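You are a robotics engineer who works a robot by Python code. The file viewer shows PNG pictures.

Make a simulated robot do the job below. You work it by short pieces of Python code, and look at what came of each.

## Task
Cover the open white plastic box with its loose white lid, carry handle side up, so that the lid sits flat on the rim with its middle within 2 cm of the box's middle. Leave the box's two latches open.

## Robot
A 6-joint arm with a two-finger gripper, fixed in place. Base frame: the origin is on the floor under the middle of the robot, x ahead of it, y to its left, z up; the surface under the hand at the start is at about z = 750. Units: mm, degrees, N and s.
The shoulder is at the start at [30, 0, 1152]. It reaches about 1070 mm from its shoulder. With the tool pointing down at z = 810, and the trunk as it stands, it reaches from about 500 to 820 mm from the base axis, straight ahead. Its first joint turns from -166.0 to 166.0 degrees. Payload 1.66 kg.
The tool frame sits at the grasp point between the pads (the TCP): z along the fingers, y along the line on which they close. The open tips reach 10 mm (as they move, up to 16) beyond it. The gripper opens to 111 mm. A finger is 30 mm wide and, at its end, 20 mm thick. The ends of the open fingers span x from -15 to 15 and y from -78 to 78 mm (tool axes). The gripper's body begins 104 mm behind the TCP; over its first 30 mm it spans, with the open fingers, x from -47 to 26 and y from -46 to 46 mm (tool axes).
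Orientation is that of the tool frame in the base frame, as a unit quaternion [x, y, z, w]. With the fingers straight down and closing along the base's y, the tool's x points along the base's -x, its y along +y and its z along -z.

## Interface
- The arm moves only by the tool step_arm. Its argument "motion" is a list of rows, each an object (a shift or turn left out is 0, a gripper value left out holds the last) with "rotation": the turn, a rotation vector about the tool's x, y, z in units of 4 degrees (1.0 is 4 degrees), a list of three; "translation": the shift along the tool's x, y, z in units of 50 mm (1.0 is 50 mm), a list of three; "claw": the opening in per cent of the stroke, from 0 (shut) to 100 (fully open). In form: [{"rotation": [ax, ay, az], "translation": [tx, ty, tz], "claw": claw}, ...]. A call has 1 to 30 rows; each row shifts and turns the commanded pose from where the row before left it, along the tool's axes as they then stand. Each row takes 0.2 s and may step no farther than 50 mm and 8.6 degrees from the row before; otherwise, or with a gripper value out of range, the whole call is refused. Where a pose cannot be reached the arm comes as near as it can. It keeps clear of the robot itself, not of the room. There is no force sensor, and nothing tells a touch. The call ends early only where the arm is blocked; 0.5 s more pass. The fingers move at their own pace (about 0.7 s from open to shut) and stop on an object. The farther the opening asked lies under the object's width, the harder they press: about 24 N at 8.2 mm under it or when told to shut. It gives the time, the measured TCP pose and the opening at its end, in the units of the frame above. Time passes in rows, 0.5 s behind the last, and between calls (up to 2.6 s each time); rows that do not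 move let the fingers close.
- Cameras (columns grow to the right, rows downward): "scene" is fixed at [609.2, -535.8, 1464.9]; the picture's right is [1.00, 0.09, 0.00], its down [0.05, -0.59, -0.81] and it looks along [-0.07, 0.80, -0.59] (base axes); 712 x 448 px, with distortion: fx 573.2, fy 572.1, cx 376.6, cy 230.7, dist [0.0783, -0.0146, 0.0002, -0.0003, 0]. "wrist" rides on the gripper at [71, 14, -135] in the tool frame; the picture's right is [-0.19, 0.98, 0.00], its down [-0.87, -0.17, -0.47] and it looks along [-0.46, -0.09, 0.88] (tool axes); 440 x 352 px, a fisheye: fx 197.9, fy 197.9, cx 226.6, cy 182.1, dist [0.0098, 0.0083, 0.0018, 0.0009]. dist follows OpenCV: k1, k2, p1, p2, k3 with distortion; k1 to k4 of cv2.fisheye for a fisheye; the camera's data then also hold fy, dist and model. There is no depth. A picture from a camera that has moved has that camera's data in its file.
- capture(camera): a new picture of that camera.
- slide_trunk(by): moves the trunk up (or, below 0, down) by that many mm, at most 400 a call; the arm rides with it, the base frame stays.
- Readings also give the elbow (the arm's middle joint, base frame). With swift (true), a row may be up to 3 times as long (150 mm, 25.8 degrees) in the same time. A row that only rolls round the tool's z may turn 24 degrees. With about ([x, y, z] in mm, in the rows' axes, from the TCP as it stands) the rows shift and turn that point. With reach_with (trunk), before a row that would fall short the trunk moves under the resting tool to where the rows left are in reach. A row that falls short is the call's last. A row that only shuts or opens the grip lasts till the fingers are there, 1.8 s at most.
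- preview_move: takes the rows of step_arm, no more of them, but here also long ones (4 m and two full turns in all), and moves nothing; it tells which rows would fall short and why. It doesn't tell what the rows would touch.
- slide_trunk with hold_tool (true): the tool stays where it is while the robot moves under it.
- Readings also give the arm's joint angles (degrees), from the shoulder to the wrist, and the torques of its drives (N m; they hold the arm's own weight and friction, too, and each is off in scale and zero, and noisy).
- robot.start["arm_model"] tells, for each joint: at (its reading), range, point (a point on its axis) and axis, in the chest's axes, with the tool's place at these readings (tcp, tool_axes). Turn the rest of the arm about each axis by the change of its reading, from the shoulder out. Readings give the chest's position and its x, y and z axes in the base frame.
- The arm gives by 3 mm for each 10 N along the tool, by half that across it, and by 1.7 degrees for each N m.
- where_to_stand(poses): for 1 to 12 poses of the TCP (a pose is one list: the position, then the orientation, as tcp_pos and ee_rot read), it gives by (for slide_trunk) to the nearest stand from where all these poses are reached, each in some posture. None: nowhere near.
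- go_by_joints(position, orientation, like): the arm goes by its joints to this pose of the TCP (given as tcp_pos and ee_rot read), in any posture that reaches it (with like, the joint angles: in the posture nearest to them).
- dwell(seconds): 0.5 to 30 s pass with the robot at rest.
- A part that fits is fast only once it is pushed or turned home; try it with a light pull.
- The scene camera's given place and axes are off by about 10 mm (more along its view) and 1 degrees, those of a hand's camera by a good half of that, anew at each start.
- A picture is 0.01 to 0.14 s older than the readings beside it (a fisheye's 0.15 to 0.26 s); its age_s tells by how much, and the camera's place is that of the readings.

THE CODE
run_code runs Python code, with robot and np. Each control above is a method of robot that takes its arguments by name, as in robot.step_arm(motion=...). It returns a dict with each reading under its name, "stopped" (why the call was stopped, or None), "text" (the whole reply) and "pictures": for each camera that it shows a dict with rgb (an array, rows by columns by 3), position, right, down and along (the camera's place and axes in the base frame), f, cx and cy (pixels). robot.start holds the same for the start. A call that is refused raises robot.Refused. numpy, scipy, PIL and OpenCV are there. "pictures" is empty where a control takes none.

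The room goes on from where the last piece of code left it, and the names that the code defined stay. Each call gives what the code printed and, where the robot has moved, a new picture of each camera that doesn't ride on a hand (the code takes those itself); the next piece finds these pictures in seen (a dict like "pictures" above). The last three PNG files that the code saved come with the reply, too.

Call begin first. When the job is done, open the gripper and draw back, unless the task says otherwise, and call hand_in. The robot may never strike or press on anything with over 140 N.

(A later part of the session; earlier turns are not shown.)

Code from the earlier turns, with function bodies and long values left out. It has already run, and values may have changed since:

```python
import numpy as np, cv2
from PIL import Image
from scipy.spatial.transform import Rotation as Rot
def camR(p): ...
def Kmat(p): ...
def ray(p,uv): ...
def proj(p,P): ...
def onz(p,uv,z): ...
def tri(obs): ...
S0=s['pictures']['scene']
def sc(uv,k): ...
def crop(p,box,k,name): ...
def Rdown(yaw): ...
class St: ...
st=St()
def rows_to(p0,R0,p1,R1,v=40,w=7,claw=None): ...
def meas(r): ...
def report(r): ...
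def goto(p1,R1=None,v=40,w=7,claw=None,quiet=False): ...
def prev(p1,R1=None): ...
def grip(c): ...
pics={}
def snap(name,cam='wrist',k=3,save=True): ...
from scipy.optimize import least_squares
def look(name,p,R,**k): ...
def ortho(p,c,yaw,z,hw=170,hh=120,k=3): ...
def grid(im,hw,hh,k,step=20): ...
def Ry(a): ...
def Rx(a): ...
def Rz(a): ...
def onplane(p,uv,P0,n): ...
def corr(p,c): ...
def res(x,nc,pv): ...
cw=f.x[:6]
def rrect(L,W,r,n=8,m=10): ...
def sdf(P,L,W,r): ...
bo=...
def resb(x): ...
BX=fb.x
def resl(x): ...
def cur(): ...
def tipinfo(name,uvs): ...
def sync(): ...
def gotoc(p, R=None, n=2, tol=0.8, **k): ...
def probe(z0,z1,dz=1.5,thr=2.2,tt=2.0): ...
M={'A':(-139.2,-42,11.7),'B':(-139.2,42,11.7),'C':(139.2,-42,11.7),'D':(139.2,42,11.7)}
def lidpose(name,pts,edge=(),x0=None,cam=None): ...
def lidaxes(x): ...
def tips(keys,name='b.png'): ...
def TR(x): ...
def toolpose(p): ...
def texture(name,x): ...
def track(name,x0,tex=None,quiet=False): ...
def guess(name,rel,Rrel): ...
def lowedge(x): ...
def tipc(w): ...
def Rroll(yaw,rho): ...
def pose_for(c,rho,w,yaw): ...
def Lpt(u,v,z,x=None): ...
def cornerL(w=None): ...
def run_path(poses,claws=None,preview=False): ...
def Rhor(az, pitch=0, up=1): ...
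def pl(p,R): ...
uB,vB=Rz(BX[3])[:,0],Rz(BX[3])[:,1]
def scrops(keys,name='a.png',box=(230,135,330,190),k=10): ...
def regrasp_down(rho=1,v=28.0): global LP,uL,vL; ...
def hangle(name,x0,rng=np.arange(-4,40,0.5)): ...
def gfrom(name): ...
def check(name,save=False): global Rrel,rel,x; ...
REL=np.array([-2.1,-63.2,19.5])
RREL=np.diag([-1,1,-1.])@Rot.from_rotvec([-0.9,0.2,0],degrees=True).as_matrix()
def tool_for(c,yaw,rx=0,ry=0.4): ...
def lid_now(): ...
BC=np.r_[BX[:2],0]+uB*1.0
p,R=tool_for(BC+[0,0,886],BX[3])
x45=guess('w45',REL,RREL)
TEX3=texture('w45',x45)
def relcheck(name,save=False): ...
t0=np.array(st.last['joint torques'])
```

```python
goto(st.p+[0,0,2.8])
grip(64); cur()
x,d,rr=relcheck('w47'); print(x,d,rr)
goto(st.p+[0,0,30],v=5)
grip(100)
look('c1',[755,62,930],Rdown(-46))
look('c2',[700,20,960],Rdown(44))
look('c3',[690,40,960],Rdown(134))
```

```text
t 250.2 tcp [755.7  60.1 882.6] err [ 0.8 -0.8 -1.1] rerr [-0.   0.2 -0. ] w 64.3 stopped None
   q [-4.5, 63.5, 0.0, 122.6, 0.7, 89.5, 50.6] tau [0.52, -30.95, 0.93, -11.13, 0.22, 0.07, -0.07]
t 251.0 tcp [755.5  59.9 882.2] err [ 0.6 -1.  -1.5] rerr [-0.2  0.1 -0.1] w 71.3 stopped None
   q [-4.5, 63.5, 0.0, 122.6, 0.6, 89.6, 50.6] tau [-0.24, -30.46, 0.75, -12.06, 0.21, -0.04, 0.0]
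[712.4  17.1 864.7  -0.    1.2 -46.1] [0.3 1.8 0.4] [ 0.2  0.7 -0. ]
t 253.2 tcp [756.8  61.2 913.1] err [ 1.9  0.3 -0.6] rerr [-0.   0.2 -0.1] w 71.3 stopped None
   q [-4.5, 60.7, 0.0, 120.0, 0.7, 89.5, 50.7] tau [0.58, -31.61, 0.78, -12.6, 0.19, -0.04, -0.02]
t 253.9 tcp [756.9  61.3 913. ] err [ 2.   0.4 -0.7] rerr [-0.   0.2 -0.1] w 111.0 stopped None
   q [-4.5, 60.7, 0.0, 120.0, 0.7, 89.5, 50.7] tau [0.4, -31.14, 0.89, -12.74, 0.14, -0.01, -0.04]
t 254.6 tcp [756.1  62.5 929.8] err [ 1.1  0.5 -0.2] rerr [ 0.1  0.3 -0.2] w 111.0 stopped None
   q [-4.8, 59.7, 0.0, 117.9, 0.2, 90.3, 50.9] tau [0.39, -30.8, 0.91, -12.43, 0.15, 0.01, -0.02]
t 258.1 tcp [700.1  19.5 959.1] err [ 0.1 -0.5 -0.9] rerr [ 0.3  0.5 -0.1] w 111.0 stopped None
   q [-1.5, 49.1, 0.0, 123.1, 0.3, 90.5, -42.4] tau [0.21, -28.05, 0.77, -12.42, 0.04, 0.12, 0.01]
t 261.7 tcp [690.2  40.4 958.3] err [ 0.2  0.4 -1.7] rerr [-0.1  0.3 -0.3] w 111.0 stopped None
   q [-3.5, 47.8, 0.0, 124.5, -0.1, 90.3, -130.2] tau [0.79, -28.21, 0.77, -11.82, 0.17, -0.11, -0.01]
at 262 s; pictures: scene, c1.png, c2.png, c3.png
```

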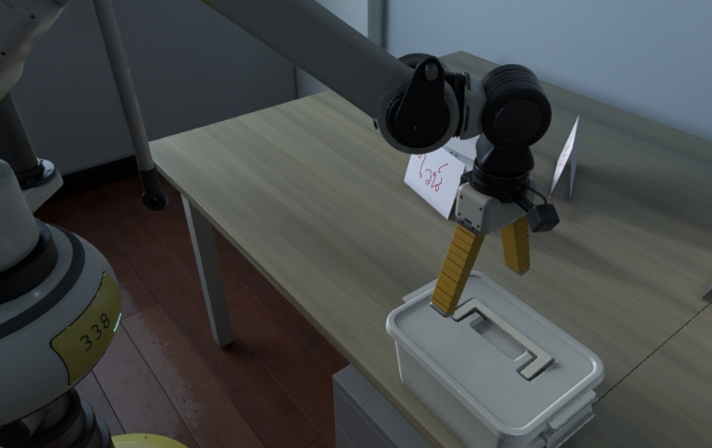

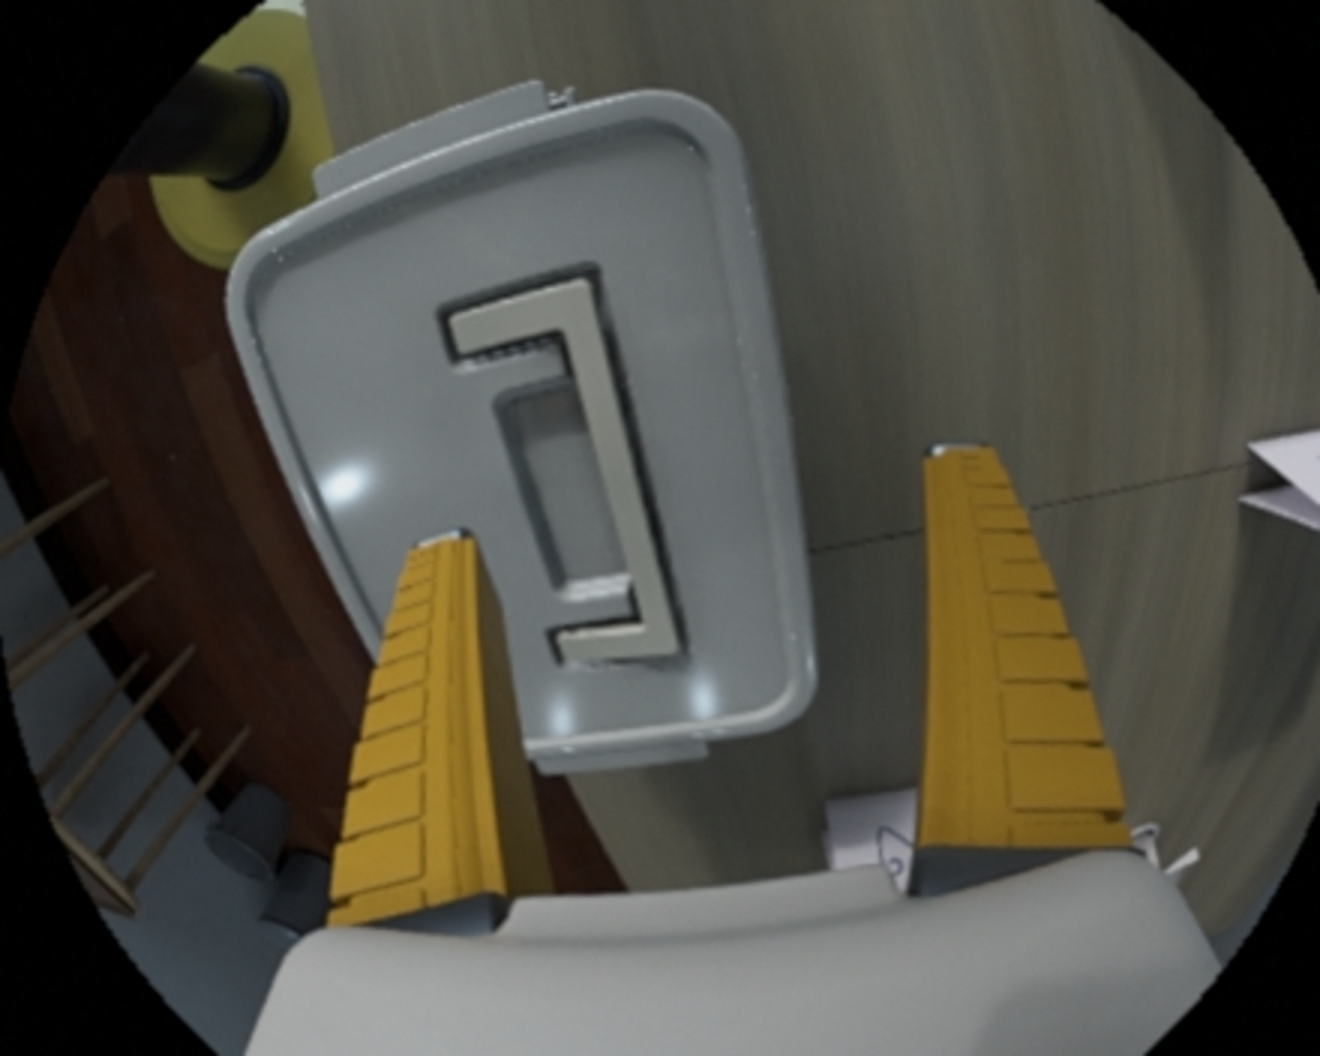

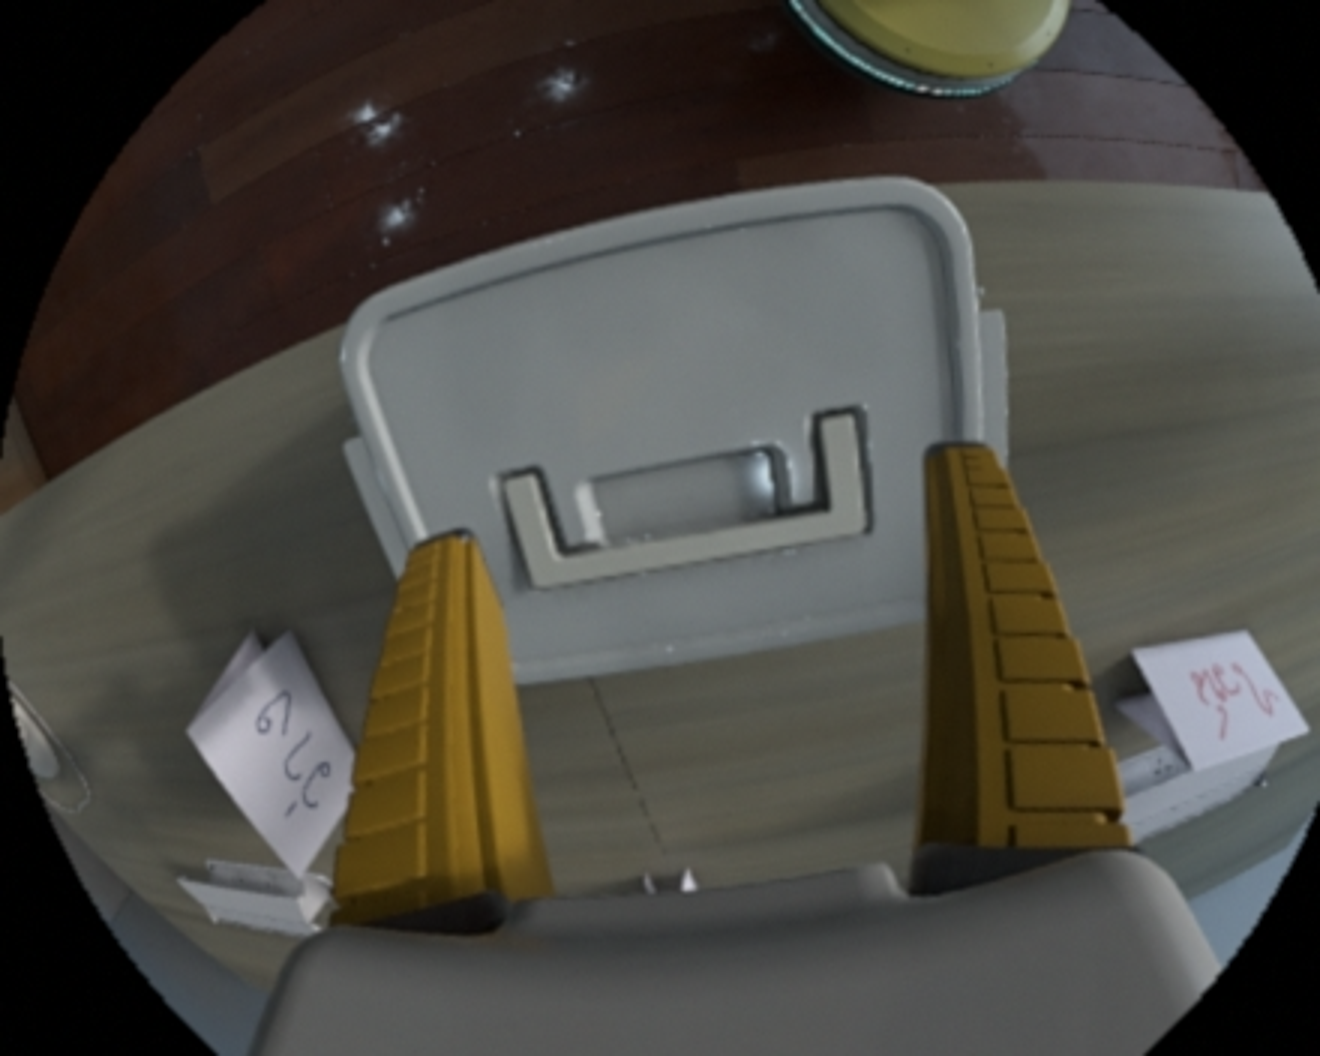

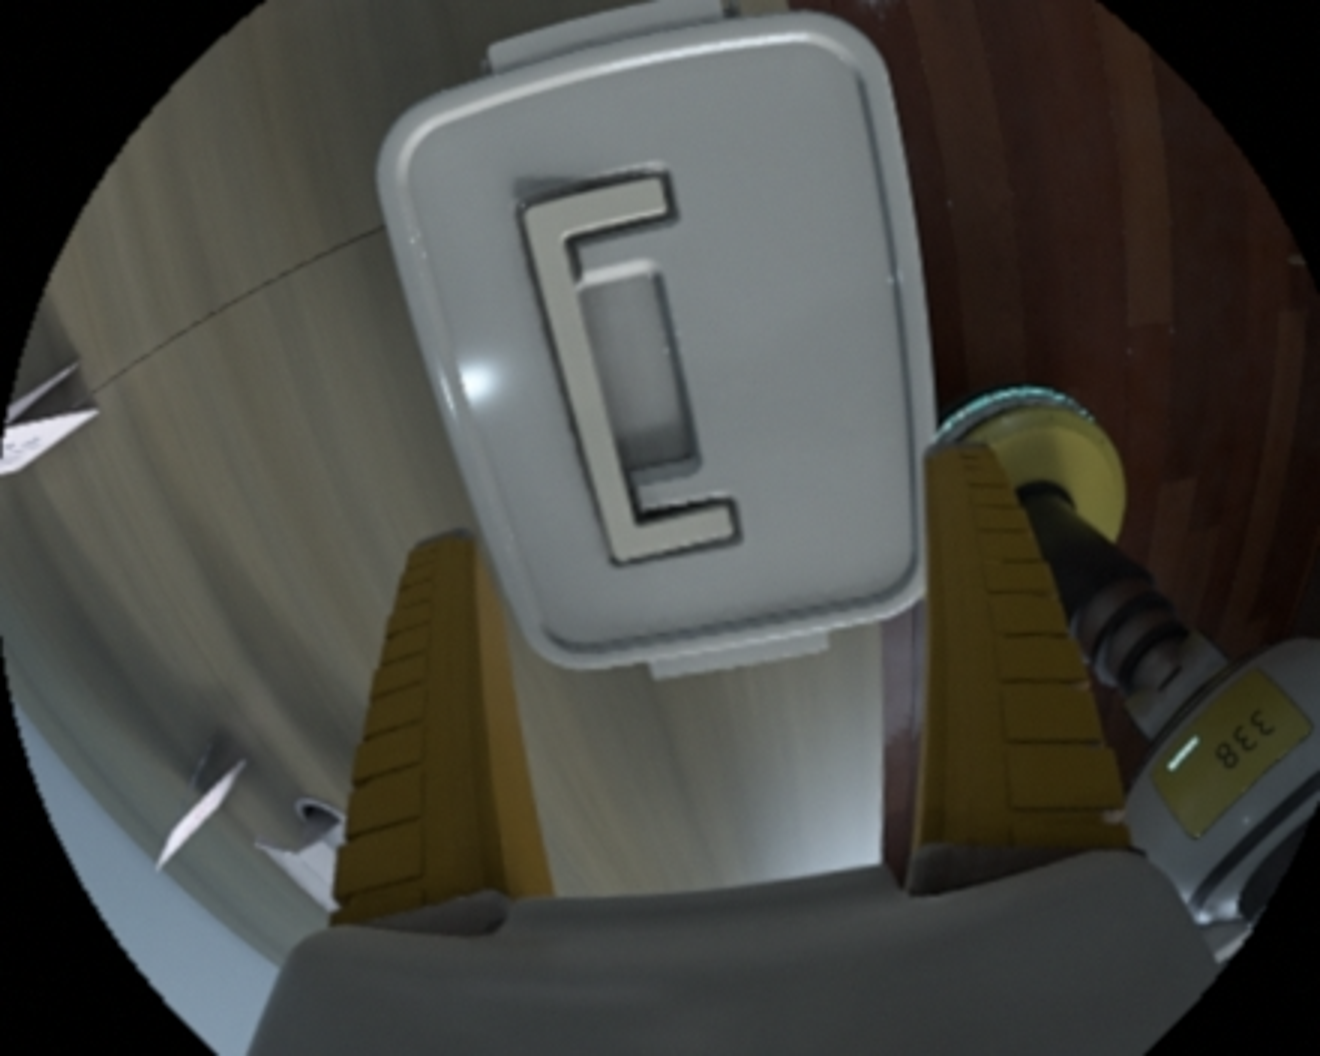

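```python
co={'c1':(dict(A=(313,172),B=(541,80),C=(540,774),D=(708,755),G=(449,318),H=(561,659)),[(255,238),(226,305),(255,410),(300,510),(360,640),(650,89),(720,115),(752,190),(785,380),(812,600),(815,695),(770,731)]),
'c2':(dict(A=(1003,310),C=(343,443),G=(854,413),H=(507,480)),[(365,303),(341,360),(450,262),(600,223),(760,190),(900,177),(955,205),(975,270),(560,682),(700,660),(870,631)]),
'c3':(dict(A=(829,649),B=(655,679),D=(487,47),G=(733,540),H=(660,178)),[(405,112),(376,180),(400,290),(440,410),(490,540),(530,640),(575,669),(890,617),(935,400),(918,240),(888,70),(820,11),(750,17),(600,45)])}
def resc(x):
    t,R=TR(x);out=[]
    for k,(pts,edge) in co.items():
        q=corr(pics[k],cw)
        for n,uv in pts.items(): out+=list(proj(q,t+R@np.array(M[n]))[0]-sc(uv,3))
        P=onplane(q,sc(edge,3),t+R@[0,0,11.7],R[:,2]); out+=list(sdf(((P-t)@R)[:,:2],255.4,192.5,29.3)*0.7)
    return np.array(out)
fc=least_squares(resc,[710,15,864,0,0,-46],loss='soft_l1'); print('lid',np.round(fc.x,2).tolist(),np.sqrt(np.mean(fc.fun**2)))
def resb2(x):
    t,R=TR(x[:6]);out=[]
    for k,pts in bo.items():
        P=onplane(corr(pics[k],cw),sc(pts,3),t,R[:,2]); out+=list(sdf(((P-t)@R)[:,:2],*x[6:]))
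    return np.array(out)
fb2=least_squares(resb2,[710,15,874,0,0,-46,247,186,28],loss='soft_l1'); print('box',np.round(fb2.x,2).tolist(),np.sqrt(np.mean(fb2.fun**2)))
# side view from the robot's side
goto([680,10,990],Rdown(44))
R1=Rdown(44)@Ry(-45)
prev([665,-30,935],R1)
```

```text
lid [709.49, 17.89, 864.05, -0.22, 0.57, -45.78] 0.9290720286862441
box [710.33, 14.51, 874.03, 0.31, 0.36, -46.04, 246.53, 185.74, 28.32] 1.2187290401992714
t 265.3 tcp [679.6  10.2 989.6] err [-0.4  0.2 -0.4] rerr [ 0.2  0.3 -0.2] w 111.0 stopped None
   q [-0.7, 43.7, 0.0, 122.1, 0.3, 90.3, -42.9] tau [0.72, -26.59, 0.85, -12.63, 0.05, -0.03, -0.02]
every row is in reach
at 265 s; pictures: scene
```

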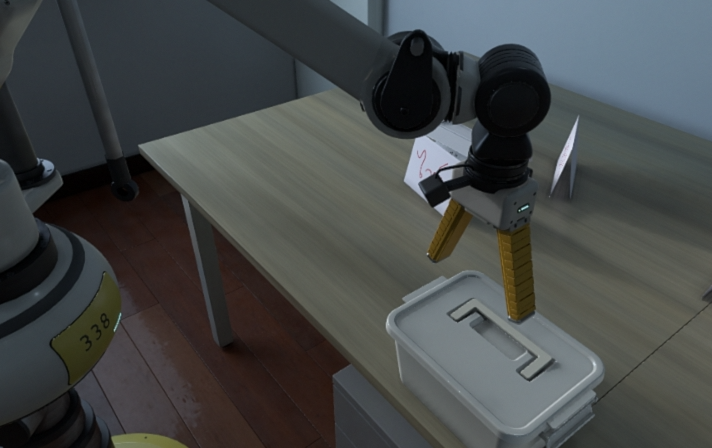

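```python
prev([635,-58,930],R1)
goto([660,-30,965],R1)
look('c4',[635,-58,930],R1,v=20)
q=pics['c4']; crop(q,(80,0,400,200),5,'a.png')
```

```text
every row is in reach
t 267.0 tcp [659.  -31.2 965.3] err [-1.  -1.2  0.3] rerr [ 0.1  0.1 -0.5] w 111.0 stopped None
   q [16.8, 40.6, 0.0, 148.6, 40.9, 69.6, -68.0] tau [-0.28, -23.0, 0.75, -9.47, 1.09, -0.37, -0.01]
t 268.0 tcp [633.7 -57.7 928.1] err [-1.3  0.3 -1.9] rerr [ 0.1  0.2 -0.5] w 111.0 stopped None
   q [20.6, 44.7, 0.0, 154.9, 41.9, 72.3, -71.0] tau [0.18, -23.56, 0.94, -7.95, 1.08, -0.26, -0.01]
at 268 s; pictures: scene, c4.png, a.png
```

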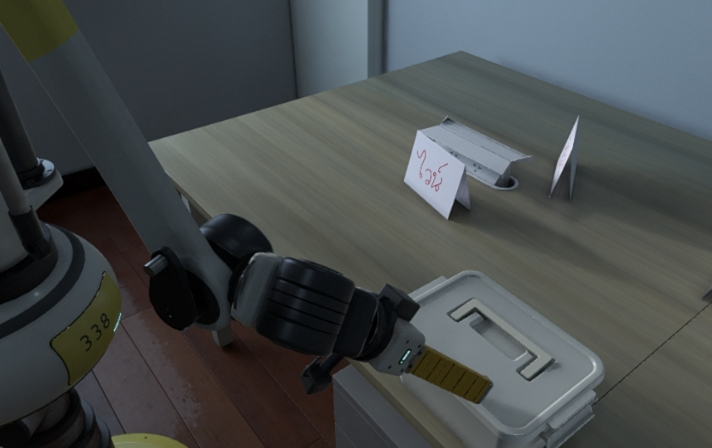

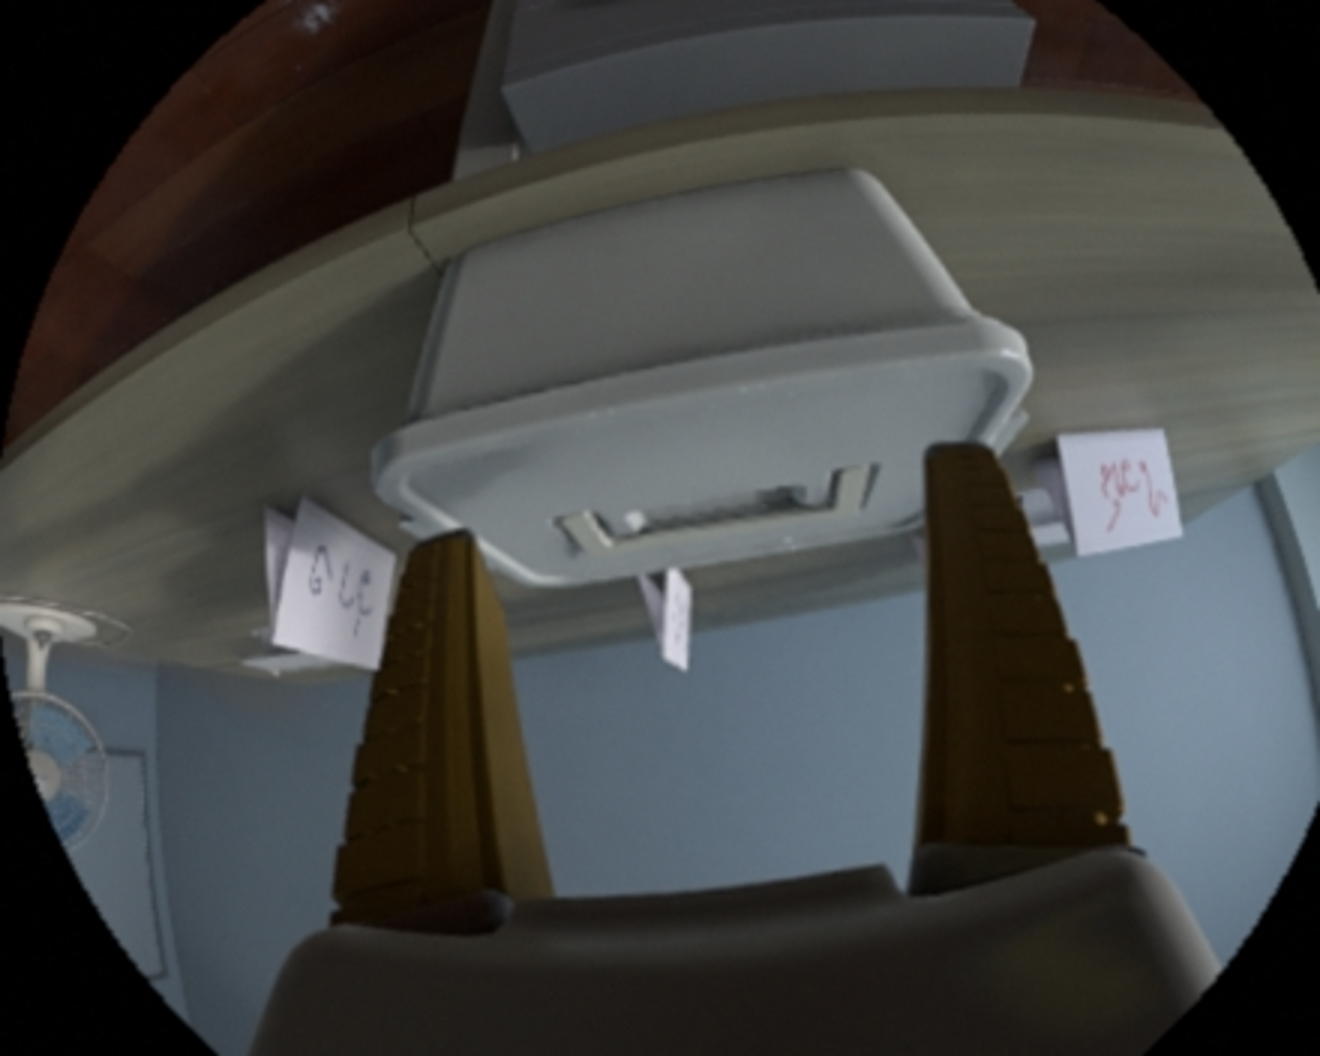

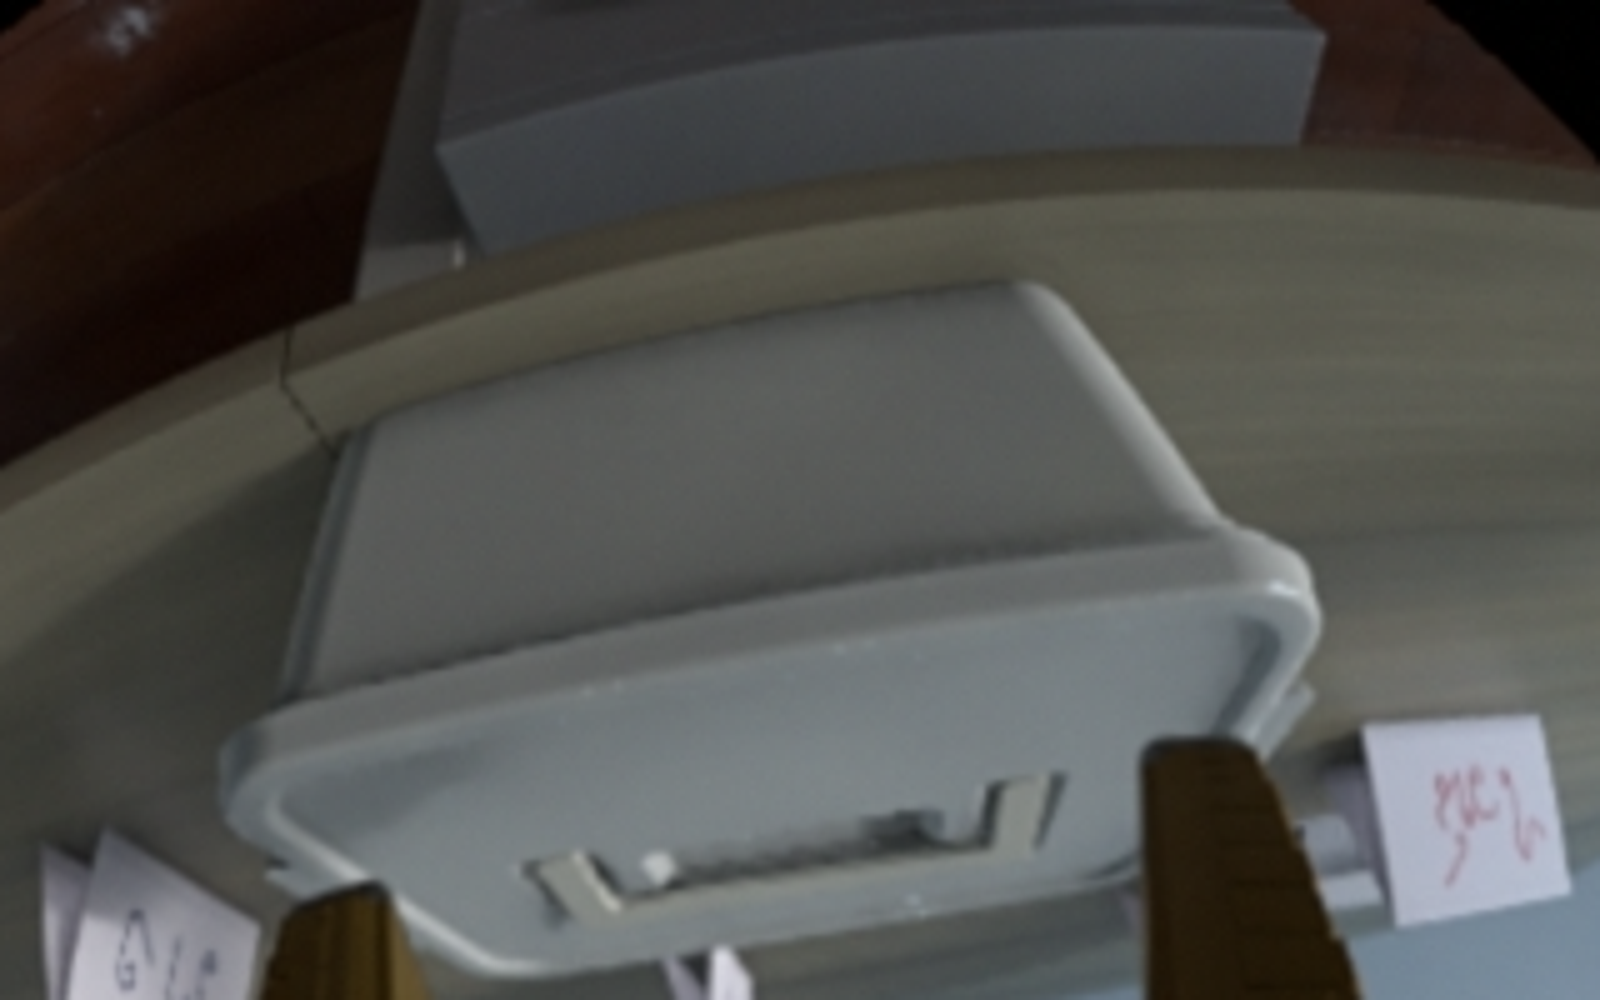

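```python
goto([660,-30,975],R1,v=20)
goto([700,20,970],Rdown(44))
grip(5)
LF=fc.x.copy()
pp=Lpt(-5,41,903,LF)
gotoc(pp,Rdown(44.2),v=15)
snap('p0'); xp0,_,_=track('p0',LF,TEX3)
print(probe(900,884,1.5,thr=3.5,tt=2.5))
cur(); snap('p1'); snap('s16','scene',save=False); crop(pics['s16'],(370,240,620,448),5,'a.png')
```

```text
t 269.4 tcp [659.8 -29.2 976.6] err [-0.2  0.8  1.6] rerr [-0.2  0.5 -0.4] w 111.0 stopped None
   q [16.7, 39.1, 0.0, 146.7, 40.5, 69.8, -67.7] tau [0.95, -22.26, 1.19, -9.37, 1.1, -0.49, -0.05]
t 271.4 tcp [699.7  19.2 969.1] err [-0.3 -0.8 -0.9] rerr [ 0.   0.3 -0.3] w 111.0 stopped None
   q [-1.6, 48.1, 0.0, 122.1, 0.1, 90.3, -42.1] tau [0.2, -28.01, 0.93, -12.25, 0.17, -0.04, 0.0]
t 272.8 tcp [699.6  19.1 969.2] err [-0.4 -0.9 -0.8] rerr [ 0.   0.3 -0.3] w 6.2 stopped None
   q [-1.6, 48.0, 0.0, 122.1, 0.1, 90.2, -42.1] tau [0.6, -28.03, 0.99, -12.23, 0.13, 0.02, -0.04]
t 277.0 tcp [735.6  49.2 903.4] err [ 0.2 -0.9  0.4] rerr [ 0.1 -0.3 -0. ] w 6.2 stopped None
   q [-4.0, 58.7, 0.0, 124.3, 0.1, 89.7, -40.2] tau [0.32, -29.95, 0.84, -12.08, 0.06, 0.04, 0.0]
p0 lid [711.7  17.5 864.8  -0.5   0.6 -45.6] in tool [36.6 -5.6 38.3] [ -0.    1.2 -89.8] rms 0.79
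cmd 900.0 meas 898.2 dev -2.3 [736.3  50.2] dtau [-0.04, -0.37, -0.17, -0.11, -0.02, 0.12, 0.05] w 6.2
cmd 898.5 meas 898.3 dev -0.7 [735.3  51.1] dtau [0.03, -0.36, -0.17, 0.13, -0.01, -0.04, 0.03] w 6.2
cmd 897.0 meas 896.7 dev -0.8 [735.4  50.1] dtau [-0.25, -0.14, -0.19, 0.01, -0.01, -0.03, 0.0] w 6.2
cmd 895.5 meas 893.8 dev -2.2 [736.6  50. ] dtau [-0.25, 0.12, -0.29, -0.03, -0.05, -0.03, 0.03] w 6.2
cmd 894.0 meas 893.2 dev -1.3 [735.1  50.2] dtau [0.0, -0.16, -0.29, 0.12, -0.03, -0.03, 0.02] w 6.2
cmd 892.5 meas 892.7 dev -0.3 [735.5  50.4] dtau [-0.05, 0.29, 0.25, 0.31, -0.04, 0.04, 0.02] w 6.2
cmd 891.0 meas 890.4 dev -1.1 [735.4  49.1] dtau [-0.1, -0.03, -0.04, 0.15, -0.02, 0.03, 0.0] w 6.2
cmd 889.5 meas 888.8 dev -1.2 [734.7  50.6] dtau [-0.04, 0.13, 0.12, 0.26, -0.07, 0.02, 0.02] w 6.2
cmd 888.0 meas 887.5 dev -1.0 [735.   50.3] dtau [0.08, 0.19, 0.0, 0.26, -0.05, 0.03, 0.01] w 6.2
cmd 886.5 meas 886.2 dev -0.8 [733.6  50.7] dtau [0.0, 0.88, -0.08, 1.29, -0.01, 0.0, 0.04] w 6.2
cmd 885.0 meas 886.0 dev 0.5 [733.6  50.7] dtau [-0.24, 1.65, -0.04, 2.04, -0.02, 0.15, 0.06] w 6.7
None
at 283 s; pictures: scene, p0.png, p1.png, a.png
```

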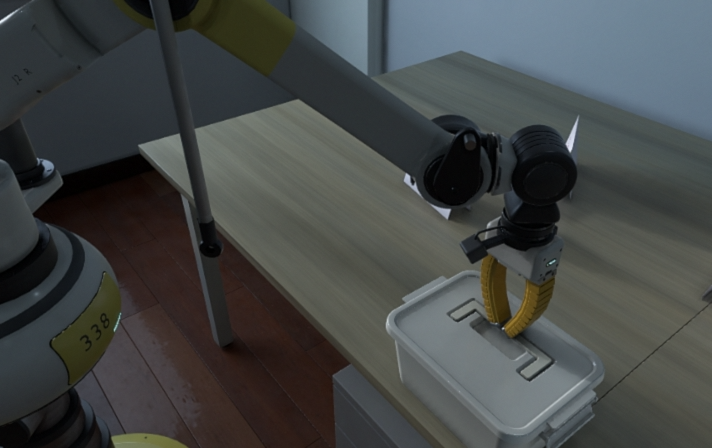

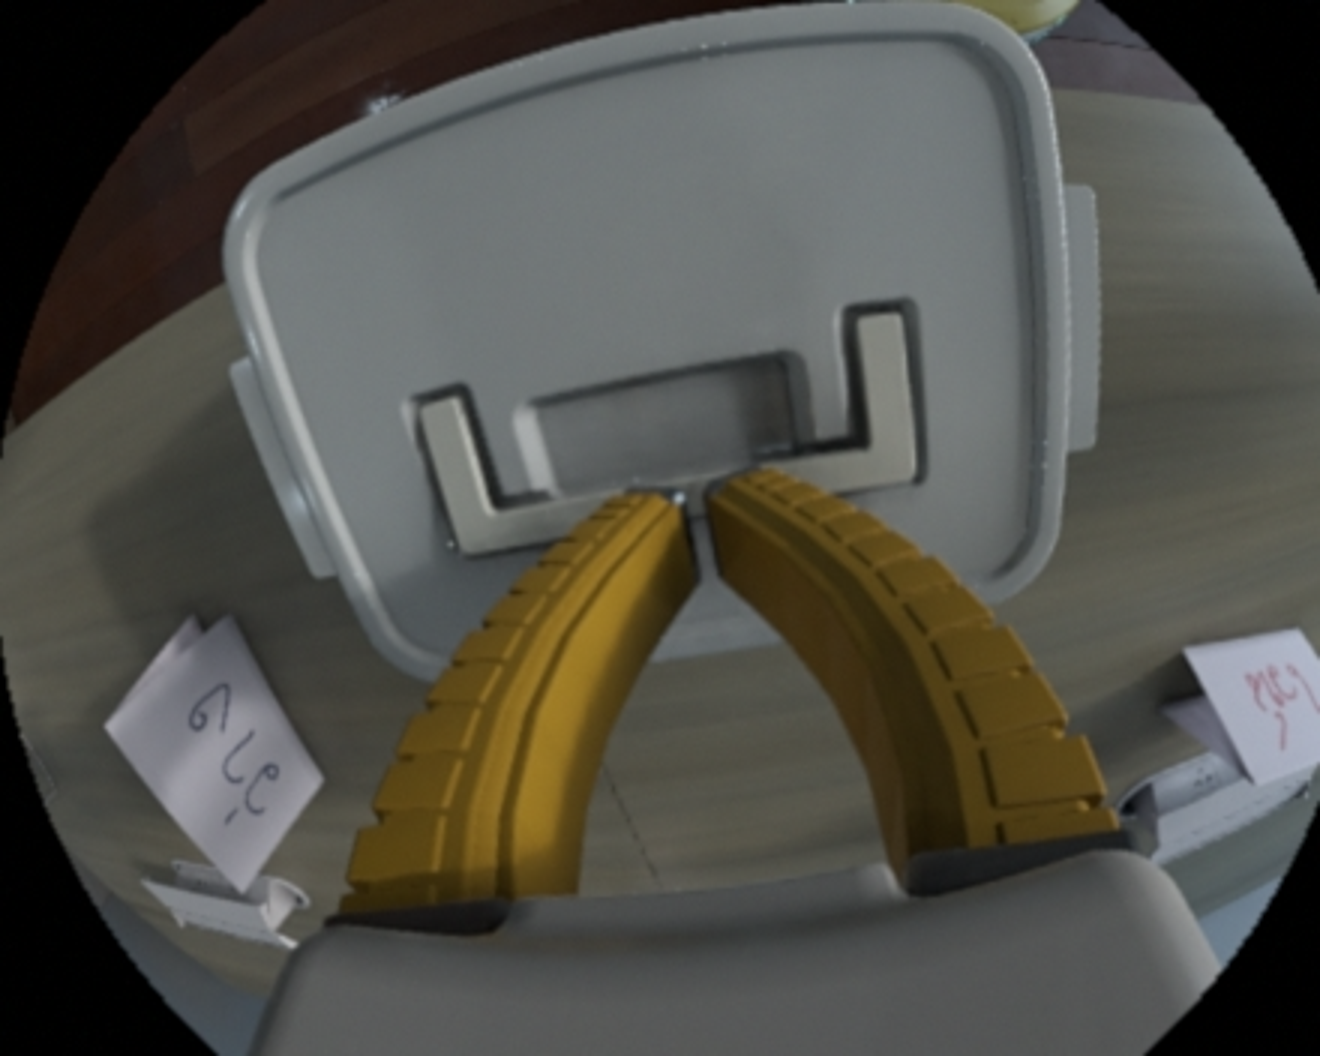

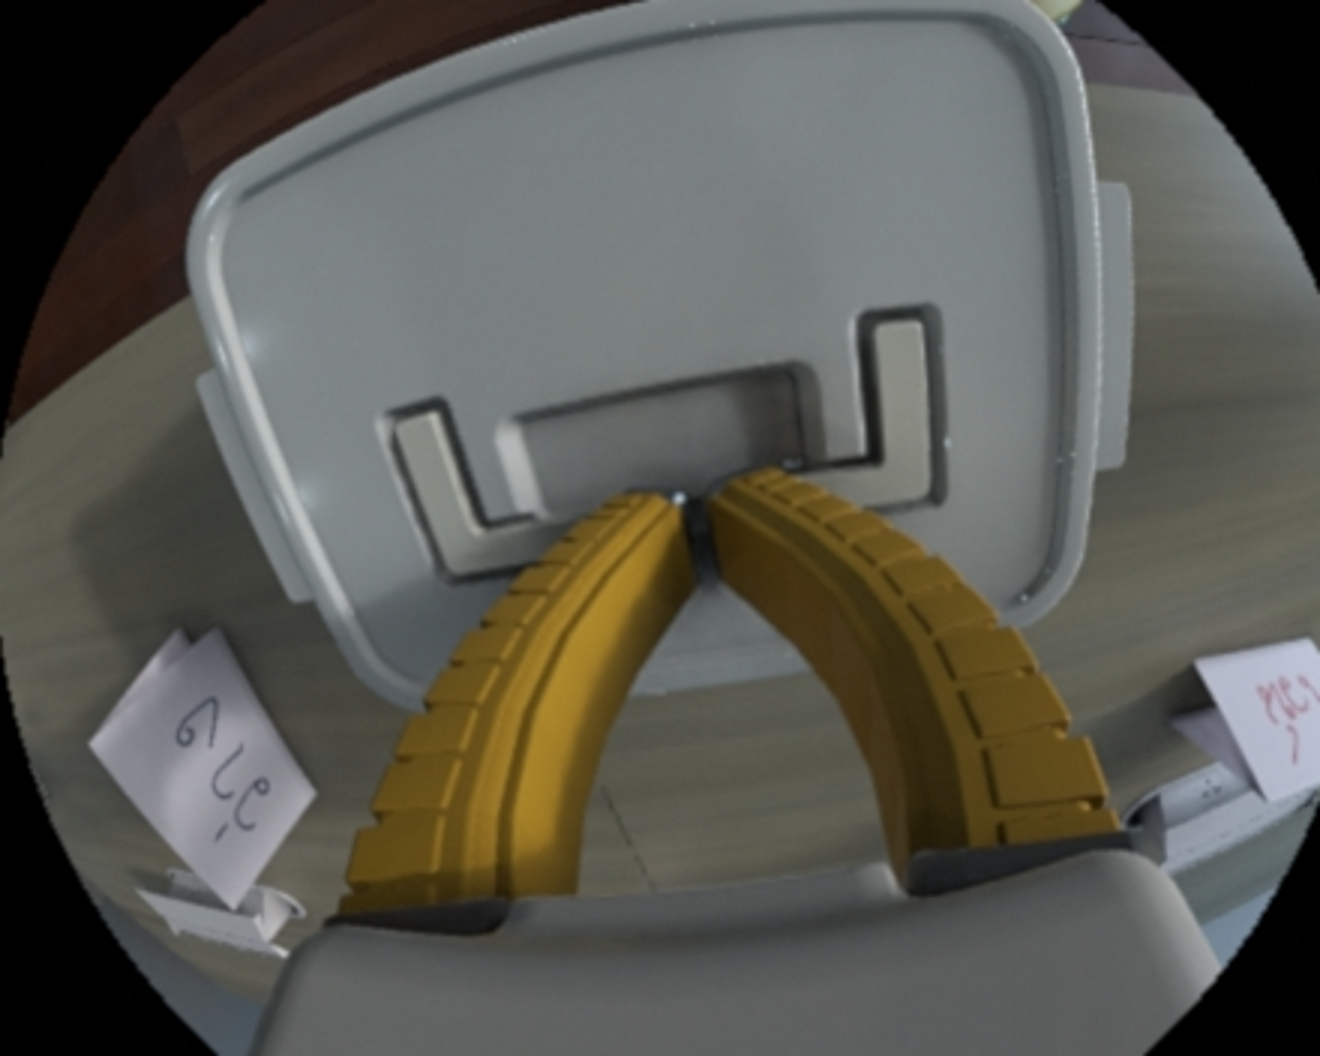

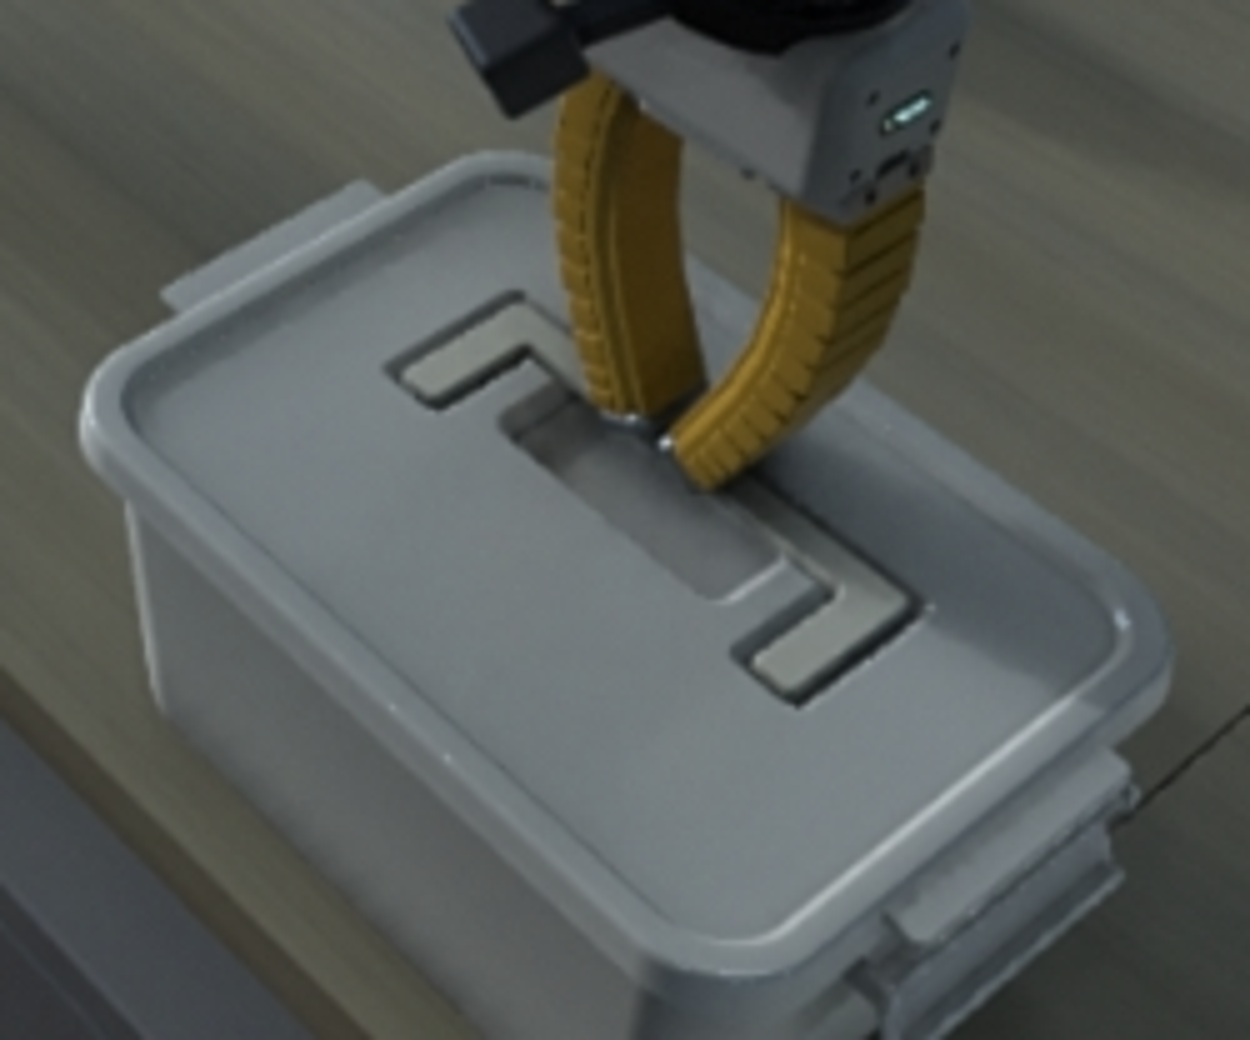

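```python
xp1,_,_=track('p1',xp0,TEX3); TEX4=texture('p1',xp1)
def lidrel(tag):
    cur(); snap('p2',save=False); xx,_,_=track('p2',xp1,TEX4,quiet=True)
    pm,_=meas(st.last)
    print(tag,'lid d(u,v,z)',(xx[:3]-xp1[:3])@Rz(BX[3]),'drot',np.round(xx[3:]-xp1[3:],2).tolist(),'tcp',(pm-np.r_[BX[:2],0])@Rz(BX[3]),'tau',st.last['joint torques'][1])
    return xx
lidrel('start')
goto(st.p-vB*2.5,v=1,quiet=True); lidrel('-v')
goto(st.p+uB*3,v=1,quiet=True); lidrel('+u')
snap('s17','scene',save=False)
goto(st.p-uB*6,v=1,quiet=True); lidrel('-u')
snap('s18','scene',save=False)
scrops(['s16','s17','s18'],box=(380,265,500,345),k=6)
scrops(['s16','s17','s18'],name='b.png',box=(495,368,615,448),k=6)
```

```text
p1 lid [711.3  17.4 864.   -0.    0.9 -46. ] in tool [37.2 -6.1 22. ] [  0.5   1.2 -90.2] rms 0.78
start lid d(u,v,z) [-0. -0. -0.] drot [0.01, -0.0, 0.0] tcp [ -9.6  41.7 885.9] tau -29.12
-v lid d(u,v,z) [ 0.1 -1.2 -1.8] drot [-0.15, -0.6, 0.3] tcp [ -7.5  40.7 884.6] tau -30.11
+u lid d(u,v,z) [ 2.7 -1.4 -0.5] drot [-0.15, -0.67, 0.27] tcp [ -6.6  39.  884. ] tau -29.49
-u lid d(u,v,z) [ 0.8 -0.6 -1.5] drot [-0.19, -0.8, 0.29] tcp [-11.4  37.3 884.6] tau -29.77
at 289 s; pictures: scene, a.png, b.png
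```

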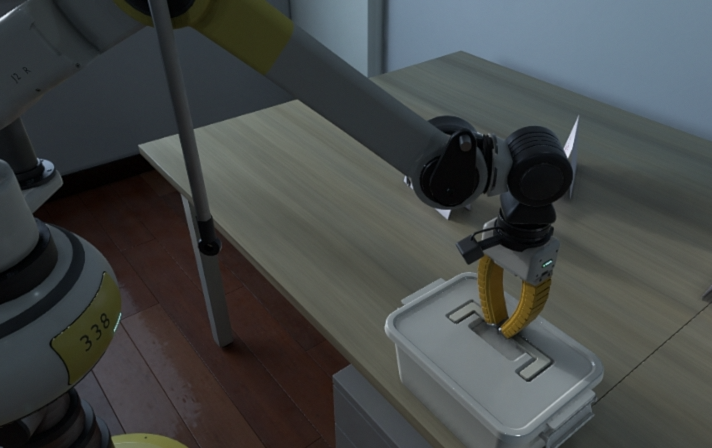

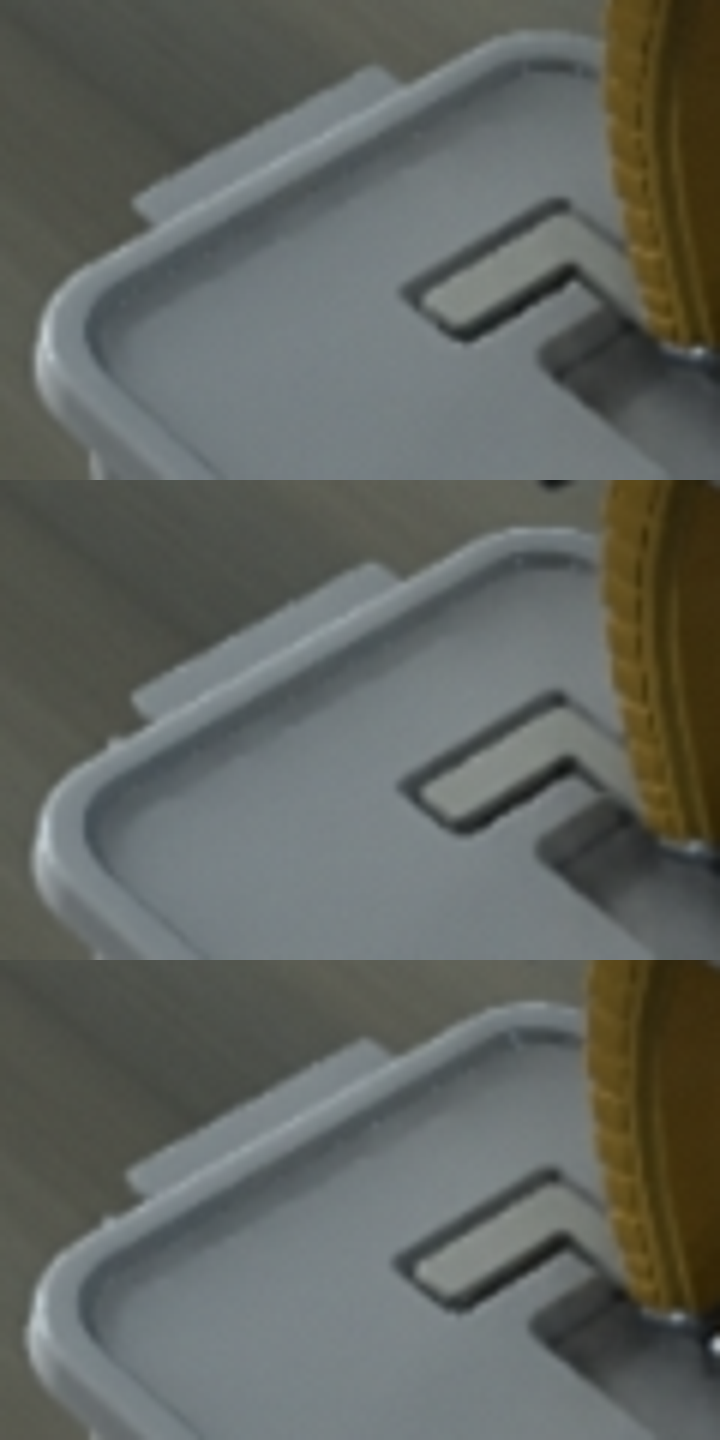

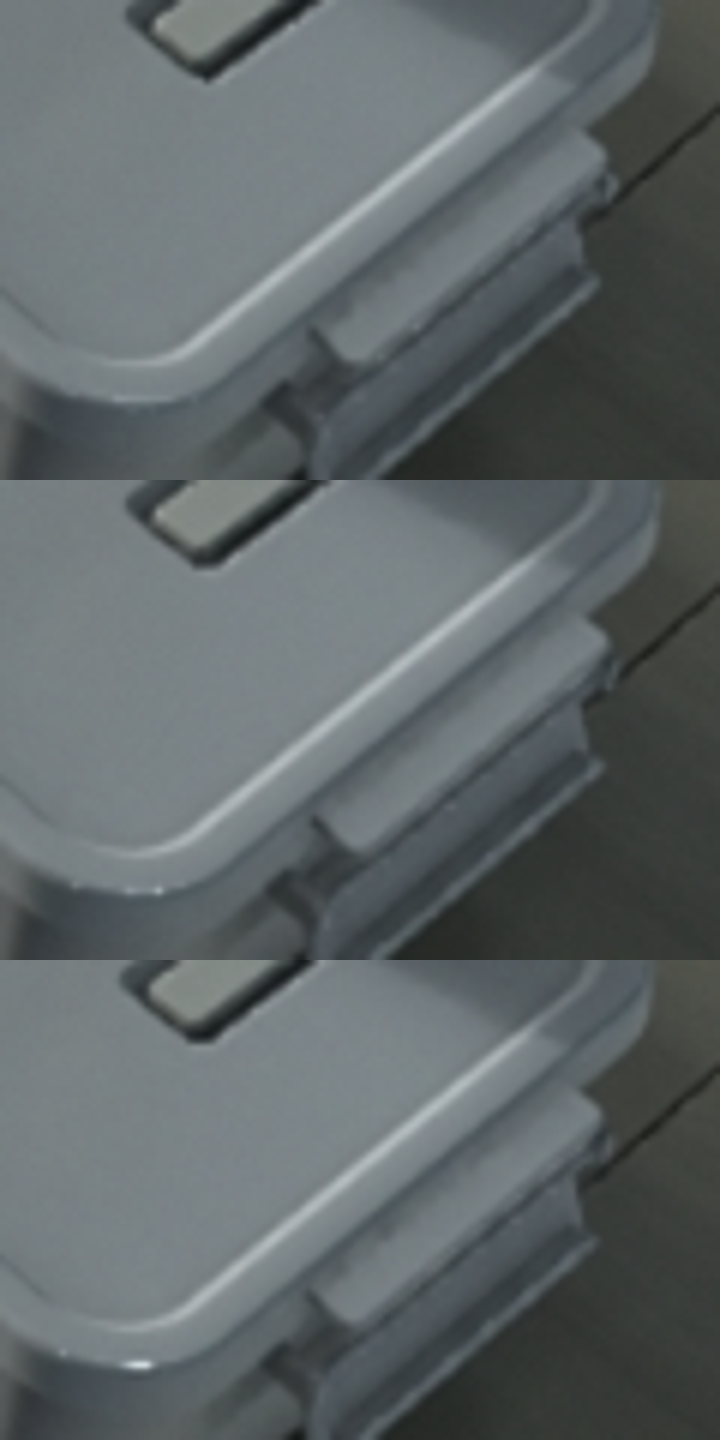

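```python
goto(st.p+[0,0,12],v=3)
goto(st.p+[0,0,60],v=20)
grip(100)
look('d1',[740,-15,1010],Rdown(-46))
look('d2',[668,60,955],Rdown(-46)@Ry(-35))
goto([680,50,1040],Rdown(-30))
goto([520,400,1100],Rdown(0))
cur(); snap('s19','scene',save=False)
a=np.array(Image.fromarray(S0['rgb']).crop((370,250,620,448)).resize((1000,792),Image.BICUBIC)); b=np.array(Image.fromarray(pics['s19']['rgb']).crop((370,250,620,448)).resize((1000,792),Image.BICUBIC))
Image.fromarray(np.hstack([a,b])).save('a.png')
```

```text
t 290.0 tcp [732.2  50.1 895.1] err [ 0.7 -0.4 -1.9] rerr [ 0.2 -0.2  0.1] w 6.5 stopped None
   q [-4.0, 58.9, 0.0, 125.5, 0.1, 89.7, -40.2] tau [0.4, -30.62, 0.86, -11.86, 0.14, -0.01, -0.06]
t 291.1 tcp [731.7  50.  956.2] err [ 0.2 -0.5 -0.8] rerr [ 0.2 -0.2  0.1] w 6.5 stopped None
   q [-4.1, 53.5, 0.0, 119.3, 0.1, 89.7, -40.1] tau [0.69, -29.62, 0.92, -12.48, 0.14, -0.07, -0.05]
t 292.6 tcp [731.7  50.  956.3] err [ 0.2 -0.5 -0.7] rerr [ 0.2 -0.2  0.1] w 110.3 stopped None
   q [-4.1, 53.5, 0.0, 119.3, 0.1, 89.7, -40.1] tau [0.33, -29.63, 0.9, -12.53, 0.12, 0.01, 0.0]
t 295.7 tcp [ 738.   -13.3 1008.6] err [-2.   1.7 -1.4] rerr [0.  0.  0.2] w 111.0 stopped None
   q [1.1, 50.7, 0.0, 112.3, 0.0, 90.0, 44.7] tau [0.29, -29.59, 0.97, -13.09, 0.05, -0.07, -0.05]
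t 298.2 tcp [668.4  59.2 954.6] err [ 0.4 -0.8 -0.4] rerr [ 0.1 -0.   0.3] w 111.0 stopped None
   q [-16.7, 41.9, 0.0, 142.1, -31.8, 74.5, 66.9] tau [0.67, -24.67, 0.88, -9.98, -0.63, -0.43, -0.06]
t 300.8 tcp [ 678.7   50.3 1037.4] err [-1.3  0.3 -2.6] rerr [-0.1 -0.4  0.2] w 111.0 stopped None
   q [-4.5, 39.5, 0.0, 116.3, -0.1, 89.6, 34.2] tau [0.41, -26.59, 0.9, -12.73, 0.04, -0.11, 0.01]
t 303.3 tcp [ 517.3  401.3 1097.2] err [-2.7  1.3 -2.8] rerr [-0.3 -0.2  0.1] w 111.0 stopped None
   q [-39.6, 33.5, 0.0, 110.0, -0.5, 90.0, 39.6] tau [0.29, -24.51, 0.96, -13.19, 0.16, 0.0, -0.05]
at 304 s; pictures: scene, d1.png, d2.png, a.png
```

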